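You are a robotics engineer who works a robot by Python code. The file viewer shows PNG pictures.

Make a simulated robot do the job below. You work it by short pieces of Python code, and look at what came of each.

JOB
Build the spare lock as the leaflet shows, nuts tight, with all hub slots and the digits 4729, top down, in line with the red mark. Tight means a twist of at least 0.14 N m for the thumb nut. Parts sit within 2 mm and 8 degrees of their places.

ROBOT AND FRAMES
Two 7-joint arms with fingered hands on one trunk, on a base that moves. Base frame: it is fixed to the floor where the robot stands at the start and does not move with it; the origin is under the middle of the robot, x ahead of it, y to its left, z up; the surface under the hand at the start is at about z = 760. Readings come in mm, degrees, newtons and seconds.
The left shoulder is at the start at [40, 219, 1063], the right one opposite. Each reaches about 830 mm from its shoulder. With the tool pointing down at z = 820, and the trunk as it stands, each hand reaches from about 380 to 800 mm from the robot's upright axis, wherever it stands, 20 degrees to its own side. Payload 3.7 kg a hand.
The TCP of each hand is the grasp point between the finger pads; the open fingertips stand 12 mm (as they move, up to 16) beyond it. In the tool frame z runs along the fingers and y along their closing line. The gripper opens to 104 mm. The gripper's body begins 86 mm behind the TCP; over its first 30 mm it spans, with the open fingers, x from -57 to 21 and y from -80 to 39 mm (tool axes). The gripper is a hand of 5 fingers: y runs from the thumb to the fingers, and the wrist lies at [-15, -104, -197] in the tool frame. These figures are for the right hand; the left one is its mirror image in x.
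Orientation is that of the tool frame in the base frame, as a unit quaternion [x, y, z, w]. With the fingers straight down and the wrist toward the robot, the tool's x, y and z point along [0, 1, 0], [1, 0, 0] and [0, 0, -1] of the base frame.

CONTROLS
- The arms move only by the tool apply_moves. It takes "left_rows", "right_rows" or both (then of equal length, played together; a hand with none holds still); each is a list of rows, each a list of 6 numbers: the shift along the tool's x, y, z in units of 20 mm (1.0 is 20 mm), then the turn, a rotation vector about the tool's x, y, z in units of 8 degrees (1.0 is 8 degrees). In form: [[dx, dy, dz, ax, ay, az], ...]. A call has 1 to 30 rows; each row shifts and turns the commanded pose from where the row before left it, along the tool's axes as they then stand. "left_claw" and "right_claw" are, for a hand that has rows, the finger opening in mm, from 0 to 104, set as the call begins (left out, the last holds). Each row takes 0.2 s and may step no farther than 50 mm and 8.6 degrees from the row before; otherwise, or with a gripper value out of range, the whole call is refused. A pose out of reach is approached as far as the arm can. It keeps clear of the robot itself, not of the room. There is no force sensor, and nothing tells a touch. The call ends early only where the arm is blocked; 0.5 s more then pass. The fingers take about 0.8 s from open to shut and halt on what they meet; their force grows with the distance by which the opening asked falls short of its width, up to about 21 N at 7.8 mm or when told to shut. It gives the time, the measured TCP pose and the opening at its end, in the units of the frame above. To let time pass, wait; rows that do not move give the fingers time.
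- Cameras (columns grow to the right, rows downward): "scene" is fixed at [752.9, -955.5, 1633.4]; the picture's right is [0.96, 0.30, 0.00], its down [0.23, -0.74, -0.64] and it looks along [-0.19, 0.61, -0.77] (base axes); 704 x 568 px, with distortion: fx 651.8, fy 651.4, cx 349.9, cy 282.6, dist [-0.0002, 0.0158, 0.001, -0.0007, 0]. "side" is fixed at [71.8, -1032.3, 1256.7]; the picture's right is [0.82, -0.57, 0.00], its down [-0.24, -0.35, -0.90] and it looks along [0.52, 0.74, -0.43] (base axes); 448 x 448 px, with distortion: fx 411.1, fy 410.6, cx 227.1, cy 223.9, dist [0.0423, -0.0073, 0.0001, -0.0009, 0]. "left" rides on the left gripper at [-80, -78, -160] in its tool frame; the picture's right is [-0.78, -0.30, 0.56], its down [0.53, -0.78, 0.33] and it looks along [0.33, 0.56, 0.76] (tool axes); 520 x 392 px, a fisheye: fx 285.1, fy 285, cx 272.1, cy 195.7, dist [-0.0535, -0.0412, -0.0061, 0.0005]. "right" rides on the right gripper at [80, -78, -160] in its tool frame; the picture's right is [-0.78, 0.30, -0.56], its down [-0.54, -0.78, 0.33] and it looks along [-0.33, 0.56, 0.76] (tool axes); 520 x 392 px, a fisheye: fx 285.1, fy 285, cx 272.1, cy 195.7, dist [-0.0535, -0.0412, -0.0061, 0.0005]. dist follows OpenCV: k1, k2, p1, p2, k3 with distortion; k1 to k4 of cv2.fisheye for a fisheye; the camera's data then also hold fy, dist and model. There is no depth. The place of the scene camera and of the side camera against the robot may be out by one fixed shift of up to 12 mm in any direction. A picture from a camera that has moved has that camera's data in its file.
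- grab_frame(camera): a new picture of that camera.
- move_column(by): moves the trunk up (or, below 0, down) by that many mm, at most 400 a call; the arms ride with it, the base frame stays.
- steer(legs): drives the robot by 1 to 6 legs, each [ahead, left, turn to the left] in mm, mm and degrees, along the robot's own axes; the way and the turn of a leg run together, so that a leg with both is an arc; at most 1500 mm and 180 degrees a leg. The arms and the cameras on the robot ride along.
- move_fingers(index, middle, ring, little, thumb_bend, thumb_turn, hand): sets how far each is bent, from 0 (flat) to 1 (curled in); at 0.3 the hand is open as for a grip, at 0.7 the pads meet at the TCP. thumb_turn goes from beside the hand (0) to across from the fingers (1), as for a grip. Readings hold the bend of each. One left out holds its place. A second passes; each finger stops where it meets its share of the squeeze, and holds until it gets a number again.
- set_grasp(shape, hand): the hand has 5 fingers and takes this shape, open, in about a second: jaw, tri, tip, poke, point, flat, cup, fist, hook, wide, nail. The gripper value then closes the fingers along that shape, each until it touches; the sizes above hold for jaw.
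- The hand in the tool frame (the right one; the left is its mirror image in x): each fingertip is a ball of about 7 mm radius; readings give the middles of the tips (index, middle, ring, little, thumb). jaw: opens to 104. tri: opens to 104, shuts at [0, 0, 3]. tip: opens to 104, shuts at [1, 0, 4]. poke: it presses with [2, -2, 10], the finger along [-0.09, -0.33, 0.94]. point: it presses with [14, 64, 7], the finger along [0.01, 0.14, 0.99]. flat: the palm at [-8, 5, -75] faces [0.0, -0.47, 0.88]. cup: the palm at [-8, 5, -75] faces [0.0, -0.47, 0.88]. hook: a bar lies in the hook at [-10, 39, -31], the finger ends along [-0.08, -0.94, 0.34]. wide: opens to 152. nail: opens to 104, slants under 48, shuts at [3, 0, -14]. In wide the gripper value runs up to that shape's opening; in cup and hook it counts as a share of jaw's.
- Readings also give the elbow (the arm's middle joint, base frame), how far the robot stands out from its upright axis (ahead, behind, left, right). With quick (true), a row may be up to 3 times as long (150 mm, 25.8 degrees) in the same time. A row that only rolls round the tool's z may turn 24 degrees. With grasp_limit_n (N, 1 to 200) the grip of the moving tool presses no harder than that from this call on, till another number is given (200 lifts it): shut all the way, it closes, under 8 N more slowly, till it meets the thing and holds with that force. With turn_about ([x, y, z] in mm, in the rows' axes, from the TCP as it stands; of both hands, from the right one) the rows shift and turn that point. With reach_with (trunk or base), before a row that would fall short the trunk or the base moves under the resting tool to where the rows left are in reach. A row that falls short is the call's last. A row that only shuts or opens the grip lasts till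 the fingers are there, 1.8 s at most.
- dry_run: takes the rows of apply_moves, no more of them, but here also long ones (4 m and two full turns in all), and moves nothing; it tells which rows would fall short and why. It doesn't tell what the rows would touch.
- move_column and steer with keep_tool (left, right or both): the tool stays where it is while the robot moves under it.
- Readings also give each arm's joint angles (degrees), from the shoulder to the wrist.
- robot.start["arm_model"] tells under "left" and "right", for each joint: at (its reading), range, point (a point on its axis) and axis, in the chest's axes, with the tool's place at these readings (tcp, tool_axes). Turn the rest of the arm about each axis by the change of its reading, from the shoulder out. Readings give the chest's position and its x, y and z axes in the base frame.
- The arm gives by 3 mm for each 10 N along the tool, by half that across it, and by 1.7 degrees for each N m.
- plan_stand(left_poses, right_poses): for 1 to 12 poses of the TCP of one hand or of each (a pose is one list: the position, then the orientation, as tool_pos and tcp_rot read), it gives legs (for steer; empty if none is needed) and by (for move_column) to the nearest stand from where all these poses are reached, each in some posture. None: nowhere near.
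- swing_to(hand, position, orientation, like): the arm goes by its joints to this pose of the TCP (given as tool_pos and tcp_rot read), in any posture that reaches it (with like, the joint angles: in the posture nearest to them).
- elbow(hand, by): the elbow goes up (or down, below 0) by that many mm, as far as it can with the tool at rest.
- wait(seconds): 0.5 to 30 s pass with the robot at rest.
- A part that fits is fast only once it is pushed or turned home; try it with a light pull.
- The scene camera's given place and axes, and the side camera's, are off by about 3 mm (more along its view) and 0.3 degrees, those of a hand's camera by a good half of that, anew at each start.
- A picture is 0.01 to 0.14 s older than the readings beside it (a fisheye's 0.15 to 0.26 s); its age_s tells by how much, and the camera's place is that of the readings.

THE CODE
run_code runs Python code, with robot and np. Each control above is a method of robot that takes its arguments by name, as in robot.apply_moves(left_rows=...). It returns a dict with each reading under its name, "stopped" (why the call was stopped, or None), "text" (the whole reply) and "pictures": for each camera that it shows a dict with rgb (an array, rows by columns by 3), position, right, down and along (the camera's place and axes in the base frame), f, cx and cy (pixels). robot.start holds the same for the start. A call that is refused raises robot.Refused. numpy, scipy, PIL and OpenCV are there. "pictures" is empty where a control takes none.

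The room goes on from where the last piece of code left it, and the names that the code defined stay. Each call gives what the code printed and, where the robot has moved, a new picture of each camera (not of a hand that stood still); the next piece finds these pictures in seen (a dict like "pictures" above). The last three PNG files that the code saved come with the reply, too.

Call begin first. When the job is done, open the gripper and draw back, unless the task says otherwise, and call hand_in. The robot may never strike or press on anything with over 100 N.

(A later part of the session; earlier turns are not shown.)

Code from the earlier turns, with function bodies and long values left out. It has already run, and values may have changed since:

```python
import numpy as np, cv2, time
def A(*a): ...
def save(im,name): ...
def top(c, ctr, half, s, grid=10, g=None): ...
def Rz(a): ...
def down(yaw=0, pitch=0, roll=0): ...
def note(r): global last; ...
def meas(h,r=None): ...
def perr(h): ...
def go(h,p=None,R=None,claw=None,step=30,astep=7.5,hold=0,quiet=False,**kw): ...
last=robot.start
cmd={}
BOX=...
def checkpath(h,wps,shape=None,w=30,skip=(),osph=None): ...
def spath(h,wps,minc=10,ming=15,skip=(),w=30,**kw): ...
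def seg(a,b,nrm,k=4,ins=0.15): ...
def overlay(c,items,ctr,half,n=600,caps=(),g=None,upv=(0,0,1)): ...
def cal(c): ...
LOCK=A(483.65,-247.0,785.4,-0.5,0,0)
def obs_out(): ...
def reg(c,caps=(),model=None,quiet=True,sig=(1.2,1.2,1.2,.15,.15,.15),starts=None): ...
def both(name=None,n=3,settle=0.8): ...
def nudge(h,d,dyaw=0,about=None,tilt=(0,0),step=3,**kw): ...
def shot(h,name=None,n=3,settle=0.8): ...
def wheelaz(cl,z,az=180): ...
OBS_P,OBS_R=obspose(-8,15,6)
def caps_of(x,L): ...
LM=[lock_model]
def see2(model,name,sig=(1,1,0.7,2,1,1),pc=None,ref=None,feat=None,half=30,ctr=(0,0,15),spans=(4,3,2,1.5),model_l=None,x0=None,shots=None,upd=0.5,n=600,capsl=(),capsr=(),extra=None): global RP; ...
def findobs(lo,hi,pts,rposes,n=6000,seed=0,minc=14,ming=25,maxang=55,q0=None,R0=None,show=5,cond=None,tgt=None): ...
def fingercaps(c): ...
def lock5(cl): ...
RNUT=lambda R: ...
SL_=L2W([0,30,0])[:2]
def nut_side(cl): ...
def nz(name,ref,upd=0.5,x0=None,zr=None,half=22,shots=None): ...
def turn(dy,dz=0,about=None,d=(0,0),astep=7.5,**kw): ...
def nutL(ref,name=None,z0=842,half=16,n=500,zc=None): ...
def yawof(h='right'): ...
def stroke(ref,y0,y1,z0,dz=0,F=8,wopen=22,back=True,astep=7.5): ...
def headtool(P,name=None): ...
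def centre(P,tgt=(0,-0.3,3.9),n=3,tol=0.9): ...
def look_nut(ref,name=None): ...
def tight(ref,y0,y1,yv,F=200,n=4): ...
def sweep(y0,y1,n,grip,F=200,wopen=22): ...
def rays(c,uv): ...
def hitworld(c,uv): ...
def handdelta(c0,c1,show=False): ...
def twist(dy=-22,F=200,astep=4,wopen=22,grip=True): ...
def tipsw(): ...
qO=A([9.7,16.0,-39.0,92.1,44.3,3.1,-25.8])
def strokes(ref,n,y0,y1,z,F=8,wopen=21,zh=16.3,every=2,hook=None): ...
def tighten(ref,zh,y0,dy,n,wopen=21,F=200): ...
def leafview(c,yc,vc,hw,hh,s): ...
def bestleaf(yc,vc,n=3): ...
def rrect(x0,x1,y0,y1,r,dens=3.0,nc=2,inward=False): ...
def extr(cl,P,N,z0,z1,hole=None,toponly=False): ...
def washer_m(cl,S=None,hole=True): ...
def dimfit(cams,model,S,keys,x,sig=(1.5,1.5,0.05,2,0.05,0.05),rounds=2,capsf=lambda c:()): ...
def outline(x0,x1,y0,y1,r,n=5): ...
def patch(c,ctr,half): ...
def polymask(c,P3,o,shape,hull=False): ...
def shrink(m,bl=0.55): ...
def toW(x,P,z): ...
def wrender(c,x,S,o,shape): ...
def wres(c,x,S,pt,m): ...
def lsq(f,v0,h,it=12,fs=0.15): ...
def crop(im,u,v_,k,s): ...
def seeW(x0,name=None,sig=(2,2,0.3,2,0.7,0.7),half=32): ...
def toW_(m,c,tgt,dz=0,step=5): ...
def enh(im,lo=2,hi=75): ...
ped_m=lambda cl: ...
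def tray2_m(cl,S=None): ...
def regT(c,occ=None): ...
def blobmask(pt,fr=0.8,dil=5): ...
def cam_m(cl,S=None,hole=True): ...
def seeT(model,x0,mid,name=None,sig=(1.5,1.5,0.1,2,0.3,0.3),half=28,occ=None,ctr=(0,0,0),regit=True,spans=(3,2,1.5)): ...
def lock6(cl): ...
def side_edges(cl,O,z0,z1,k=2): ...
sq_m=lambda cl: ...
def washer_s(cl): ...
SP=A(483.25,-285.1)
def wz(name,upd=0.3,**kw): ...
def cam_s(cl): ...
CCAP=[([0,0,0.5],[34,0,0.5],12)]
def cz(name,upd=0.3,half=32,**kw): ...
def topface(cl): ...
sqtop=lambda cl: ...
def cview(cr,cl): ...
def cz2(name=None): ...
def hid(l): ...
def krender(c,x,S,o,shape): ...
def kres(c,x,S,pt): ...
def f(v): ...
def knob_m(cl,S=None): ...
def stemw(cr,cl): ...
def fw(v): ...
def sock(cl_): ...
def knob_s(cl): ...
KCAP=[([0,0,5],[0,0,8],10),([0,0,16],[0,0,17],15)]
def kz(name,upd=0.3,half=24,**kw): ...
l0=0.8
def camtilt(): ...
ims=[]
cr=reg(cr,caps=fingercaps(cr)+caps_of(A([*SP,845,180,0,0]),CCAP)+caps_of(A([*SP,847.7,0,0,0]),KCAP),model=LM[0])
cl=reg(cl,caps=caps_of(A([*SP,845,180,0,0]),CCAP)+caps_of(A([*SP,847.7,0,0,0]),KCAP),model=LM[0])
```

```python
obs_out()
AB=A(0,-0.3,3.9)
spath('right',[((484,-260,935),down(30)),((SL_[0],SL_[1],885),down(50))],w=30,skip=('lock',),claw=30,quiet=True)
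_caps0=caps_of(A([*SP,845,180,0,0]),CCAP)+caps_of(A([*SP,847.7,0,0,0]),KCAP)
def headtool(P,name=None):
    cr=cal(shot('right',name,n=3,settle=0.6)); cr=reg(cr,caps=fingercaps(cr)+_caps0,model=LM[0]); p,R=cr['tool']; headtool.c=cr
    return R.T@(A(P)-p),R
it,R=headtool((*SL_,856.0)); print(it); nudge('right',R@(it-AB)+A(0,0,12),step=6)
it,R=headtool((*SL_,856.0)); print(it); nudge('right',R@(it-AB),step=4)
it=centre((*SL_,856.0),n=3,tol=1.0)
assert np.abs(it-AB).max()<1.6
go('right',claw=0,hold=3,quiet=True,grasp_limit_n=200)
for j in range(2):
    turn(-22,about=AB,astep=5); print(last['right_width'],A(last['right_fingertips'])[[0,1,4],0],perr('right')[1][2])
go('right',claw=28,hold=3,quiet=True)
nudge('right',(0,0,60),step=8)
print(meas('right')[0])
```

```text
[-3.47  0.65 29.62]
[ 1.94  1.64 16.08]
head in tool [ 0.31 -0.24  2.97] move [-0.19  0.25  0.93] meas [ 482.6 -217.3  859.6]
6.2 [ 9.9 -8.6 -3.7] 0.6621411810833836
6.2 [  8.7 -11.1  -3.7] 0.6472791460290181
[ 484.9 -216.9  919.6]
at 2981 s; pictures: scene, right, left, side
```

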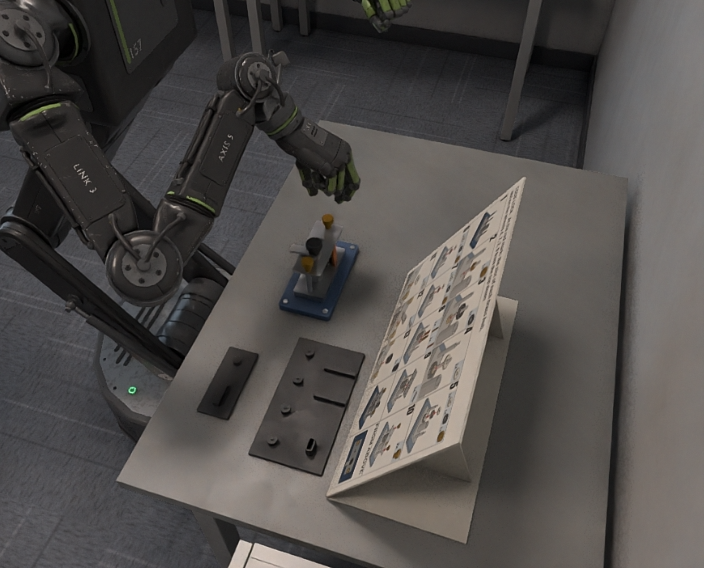

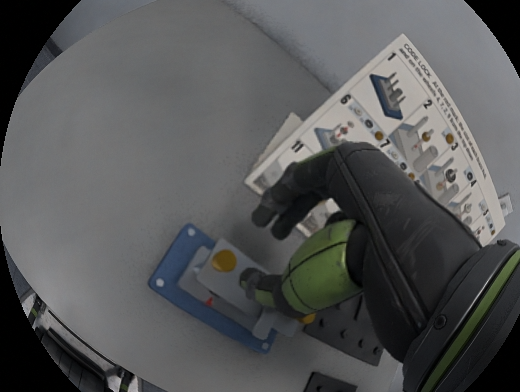

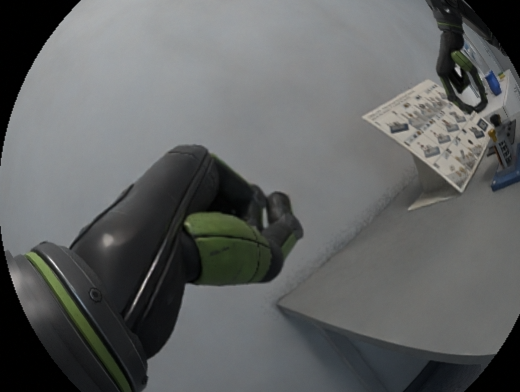

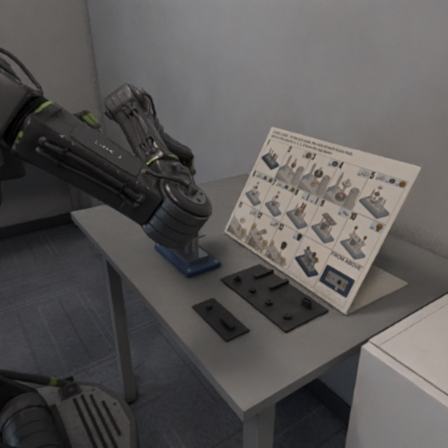

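```python
spath('right',[((470,-330,960),down(5)),((440,-560,960),down(0))],w=28,skip=('lock',),quiet=True)
pts=[A(470,-247,810),A(460,-247,780),A(483,-285,868),A(484,-217,862),A(483,-317,850)]
out=findobs((290,-258,820),(375,-236,860),pts,[cmd['right']],n=3000,q0=qO,R0=Rz(20)@OBS_R,ming=40,maxang=55,show=6,minc=25)
for o in out[:4]:
    print(checkpath('left',[((450,60,950),o[2]),(o[1]+A(-10,40,60),None),(o[1],None)],shape='fist'))
```

```text
{'view': 2911, 'hand lock': 51, 'hand table': 28, 'hand blue': 10} 0
at 2985 s; pictures: scene, right, side
```

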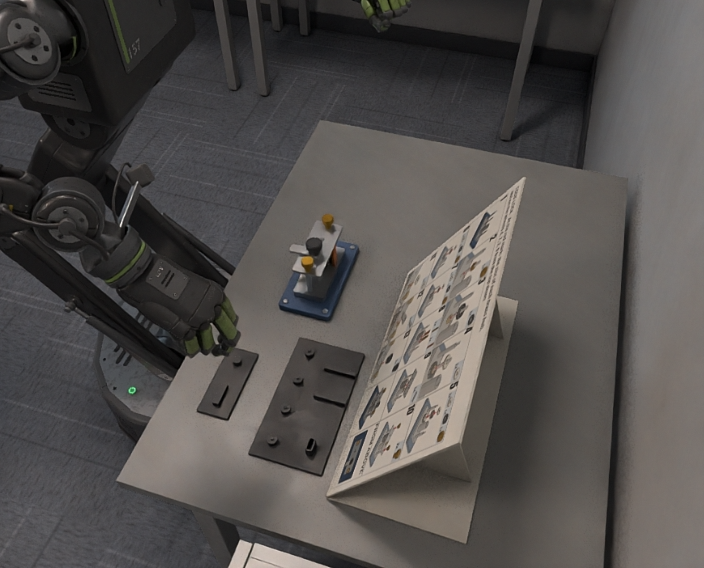

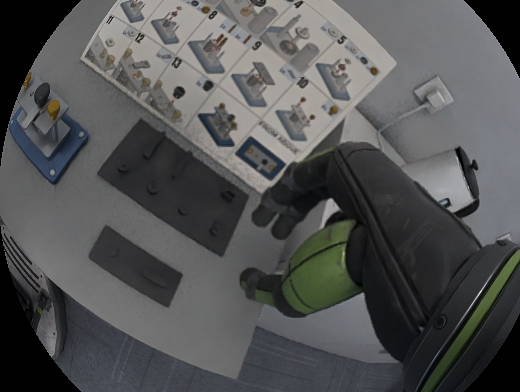

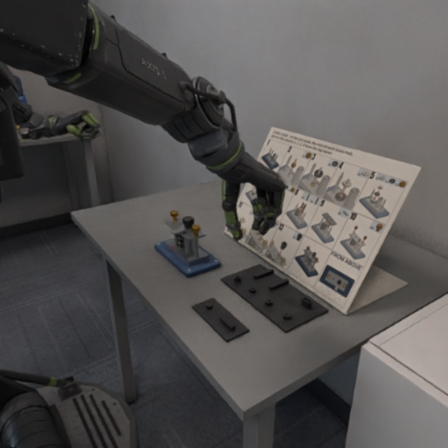

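```python
pts=[A(470,-247,810),A(460,-247,780),A(470,-247,835),A(483,-285,860)]
out=findobs((280,-255,825),(370,-232,865),pts,[cmd['right']],n=5000,q0=qO,R0=Rz(45)@OBS_R,ming=40,maxang=50,show=6,minc=22)
for o in out[:4]:
    print(checkpath('left',[((450,60,950),o[2]),(o[1]+A(-10,40,60),None),(o[1],None)],shape='fist'))
```

```text
{'view': 3853, 'hand lock': 739, 'hand table': 191, 'hand blue': 95} 122
[ 508. -129.  815.] [ 2.53 57.71  6.22] cam [ 344. -234.  830.] (np.float64(29.332030447787247), 'table') 291 3 6 128
[ 534. -141.  818.] [-0.61 54.06  6.36] cam [ 366. -236.  843.] (np.float64(23.340361330952504), 'lock') 290 3 4 110
[ 523. -139.  820.] [ 4.7  53.63  1.7 ] cam [ 357. -238.  851.] (np.float64(25.210880047961467), 'lock') 291 4 4 120
[ 523. -142.  829.] [ 3.43 57.65  1.2 ] cam [ 353. -236.  848.] (np.float64(24.736557331492065), 'lock') 290 3 3 123
[ 493. -126.  832.] [-5.87 55.59 17.25] cam [ 331. -233.  841.] (np.float64(34.0178603126695), 'lock') 290 3 11 143
[ 497. -129.  823.] [-2.22 50.69 13.45] cam [ 338. -238.  849.] (np.float64(28.64657992586249), 'lock') 286 3 11 138
clear 29 table, gap 304; every row is in reach
clear 23 lock, gap 299; every row is in reach
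clear 25 lock, gap 293; every row is in reach
clear 25 lock, gap 296; every row is in reach
at 2985 s; pictures: scene, side
```

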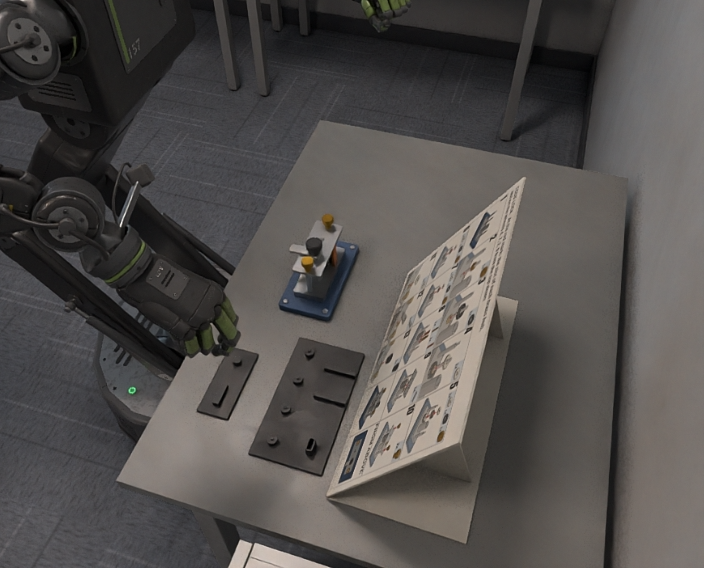

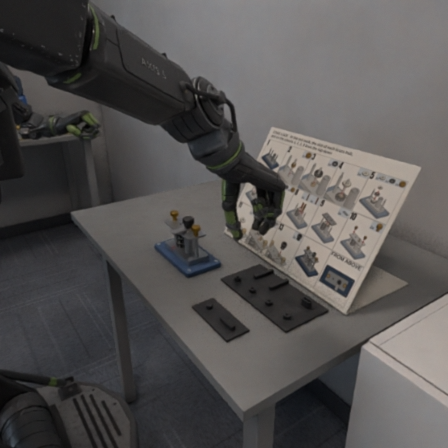

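```python
o=out[0]
spath('left',[((470,100,950),o[2]),(o[1]+A(-10,50,70),None),(o[1]+A(0,0,4),None)],minc=20,step=20,quiet=True)
cl=reg(cal(shot('left','fin1',n=5)),caps=_caps0,model=LM[0]); print(cl['position'])
for z in (821.3,809.2,797.2,785.2): wheelaz(cl,z)
line=lambda c:[seg([-15.5,0,-3],[-15.5,0,48],[0,1,0],18,0)]
save(np.hstack([overlay(cl,[],A(480,-265,820),72,900),overlay(cl,[(line,LOCK)],A(470,-247,803),36,900)]),'a.png')
```

```text
[ 345.43 -232.68  833.99]
wheel at [ -0.32   0.45 821.42] az 179.4 from 3 digits
wheel at [ -0.8    0.46 809.39] az 179.2 from 3 digits
wheel at [  0.29   0.35 796.96] az 178.4 from 3 digits
wheel at [ -0.57  -0.24 785.03] az 180.5 from 3 digits
at 2991 s; pictures: scene, left, side, a.png
```

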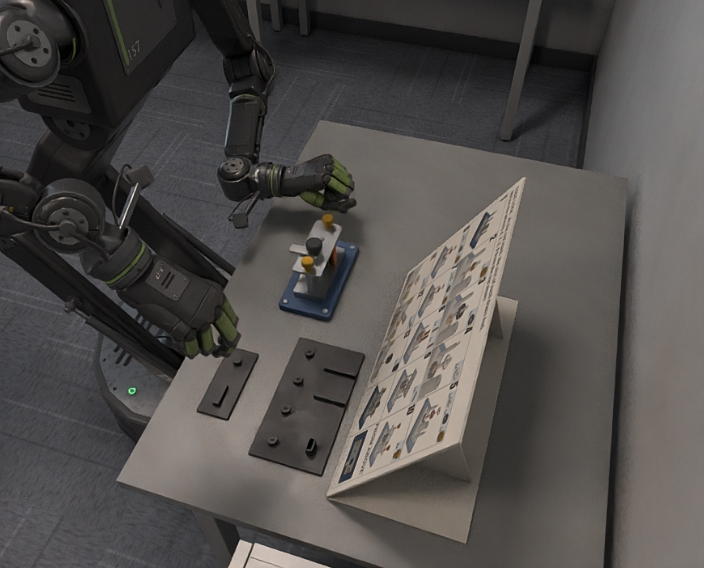

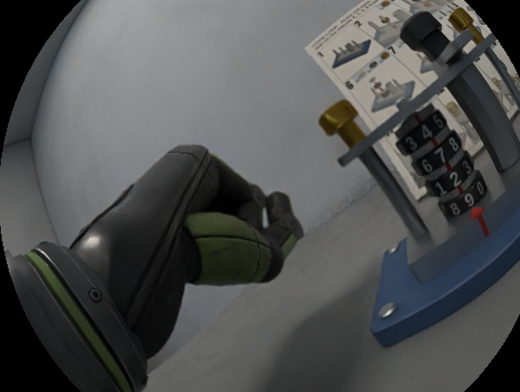

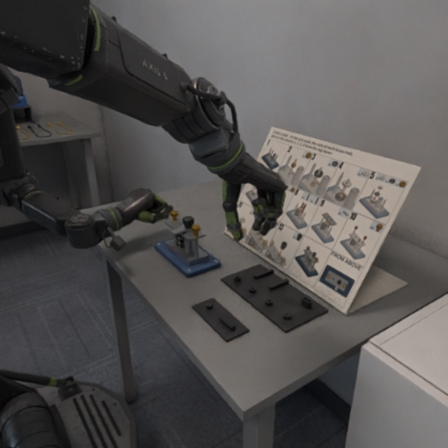

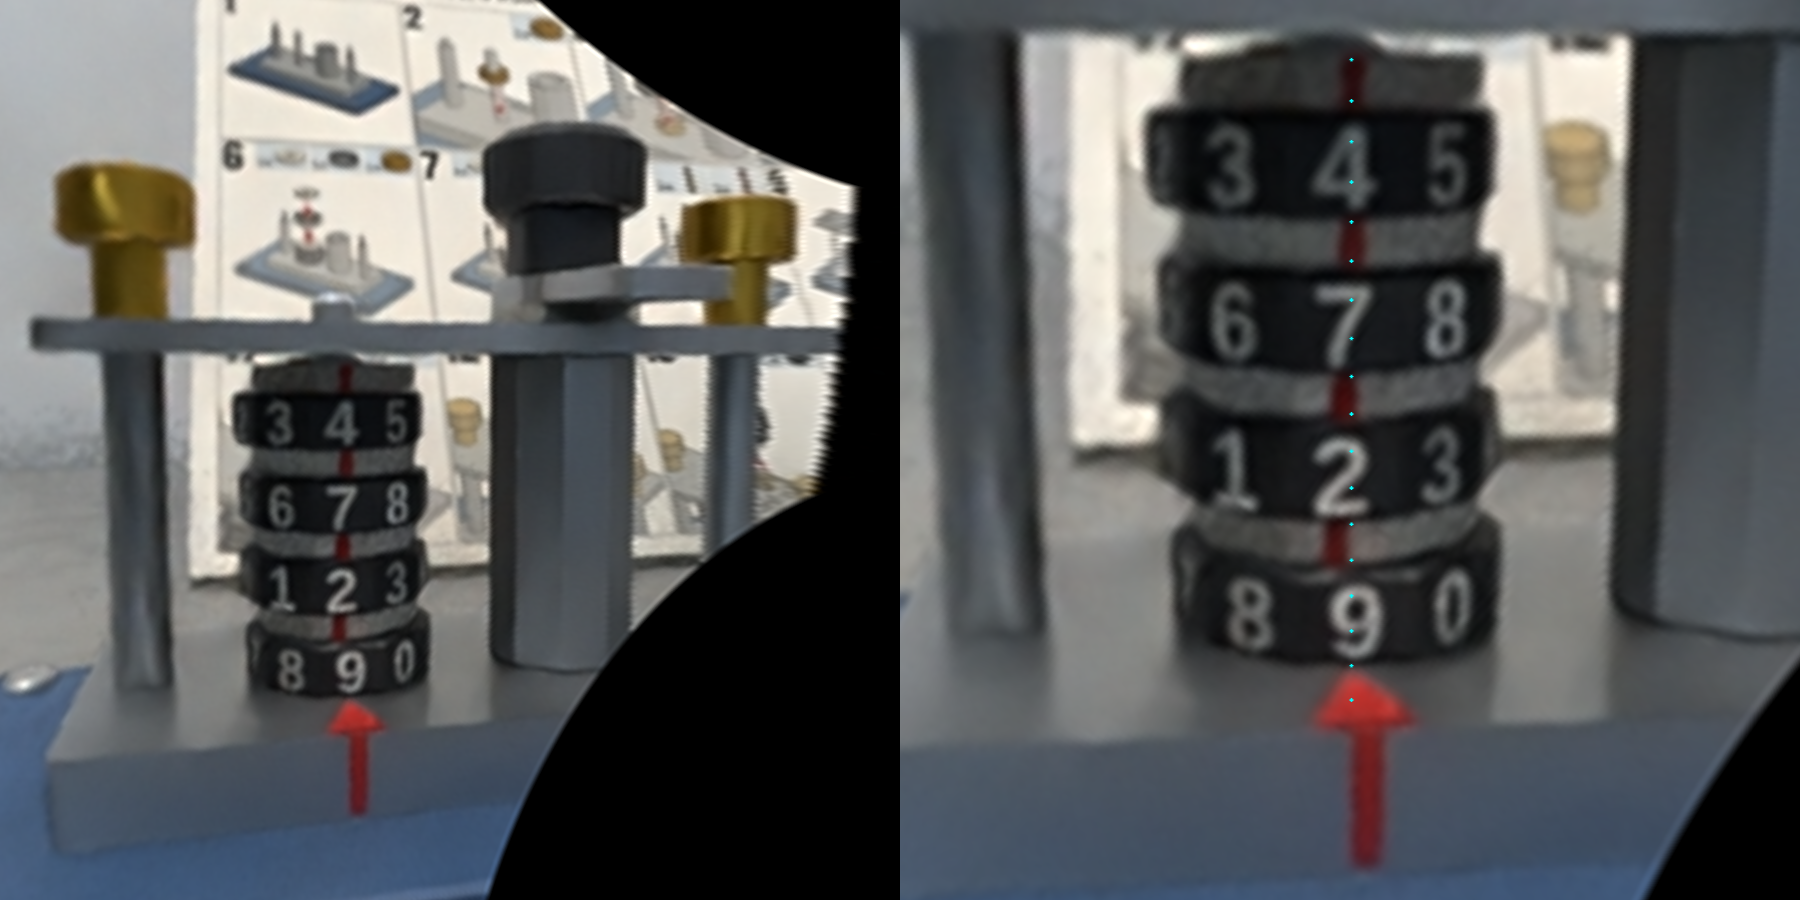

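```python
spath('left',[(o[1]+A(-10,50,70),None),((470,100,950),None),((450,220,980),None)],minc=20,step=25,quiet=True)
note(robot.set_grasp(shape='jaw',hand='left'))
spath('right',[((400,-580,1000),None)],w=60,quiet=True)
note(robot.set_grasp(shape='jaw',hand='right'))
note(robot.wait(seconds=2))
print(meas('left')[0], meas('right')[0], last['left_width'], last['right_width'])
s=robot.grab_frame(camera='scene')['pictures']['scene']['rgb']
save(np.hstack([robot.start['pictures']['scene']['rgb'],s]),'a.png')
```

```text
[449.9 220.7 980.9] [ 400.5 -579.4 1001.2] 96.8 98.1
at 3000 s; pictures: scene, right, left, side, a.png
```

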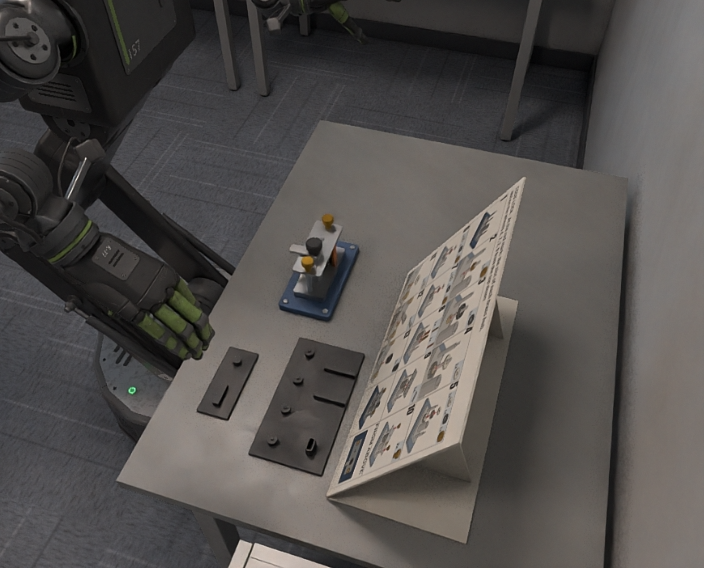

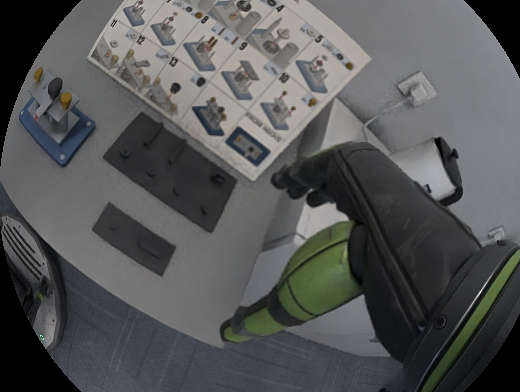

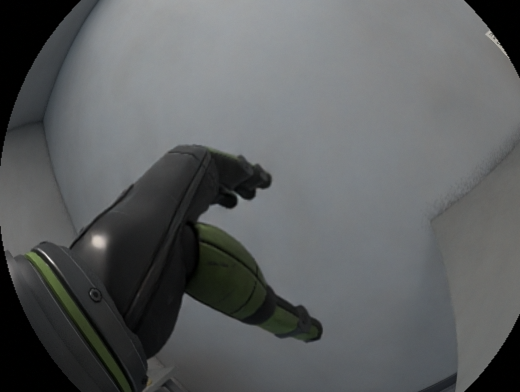

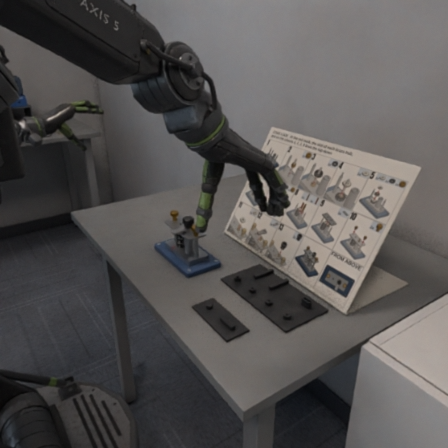

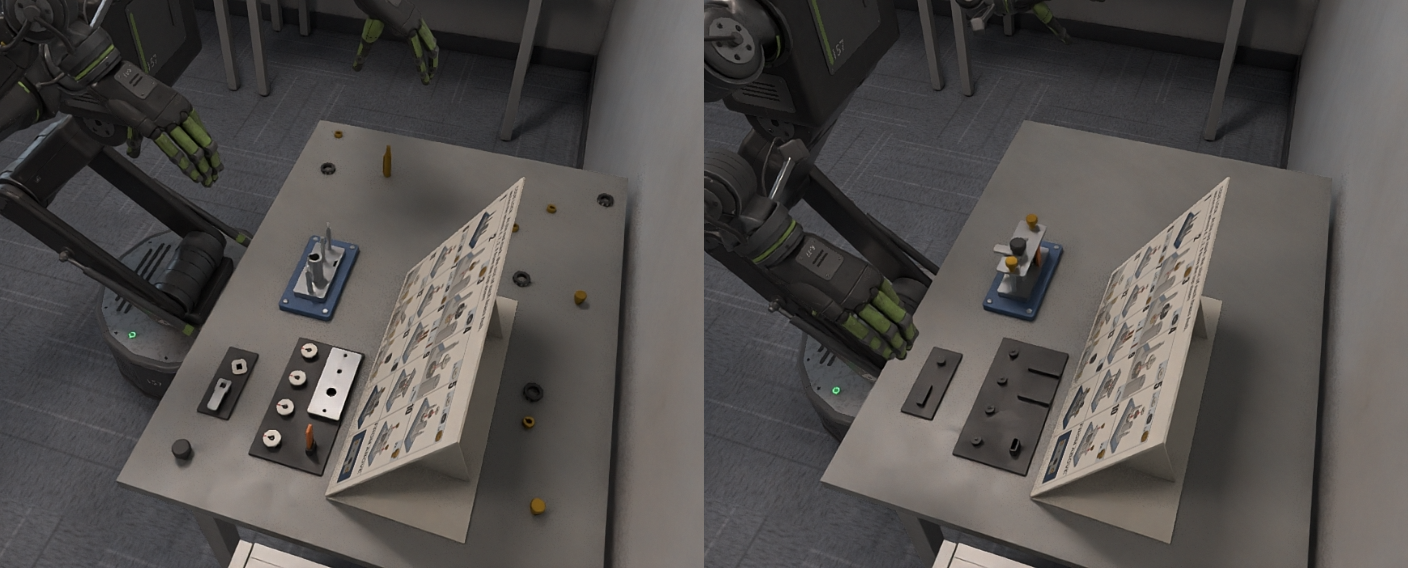

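Request:
hand_in()

```text
Handed in.
```

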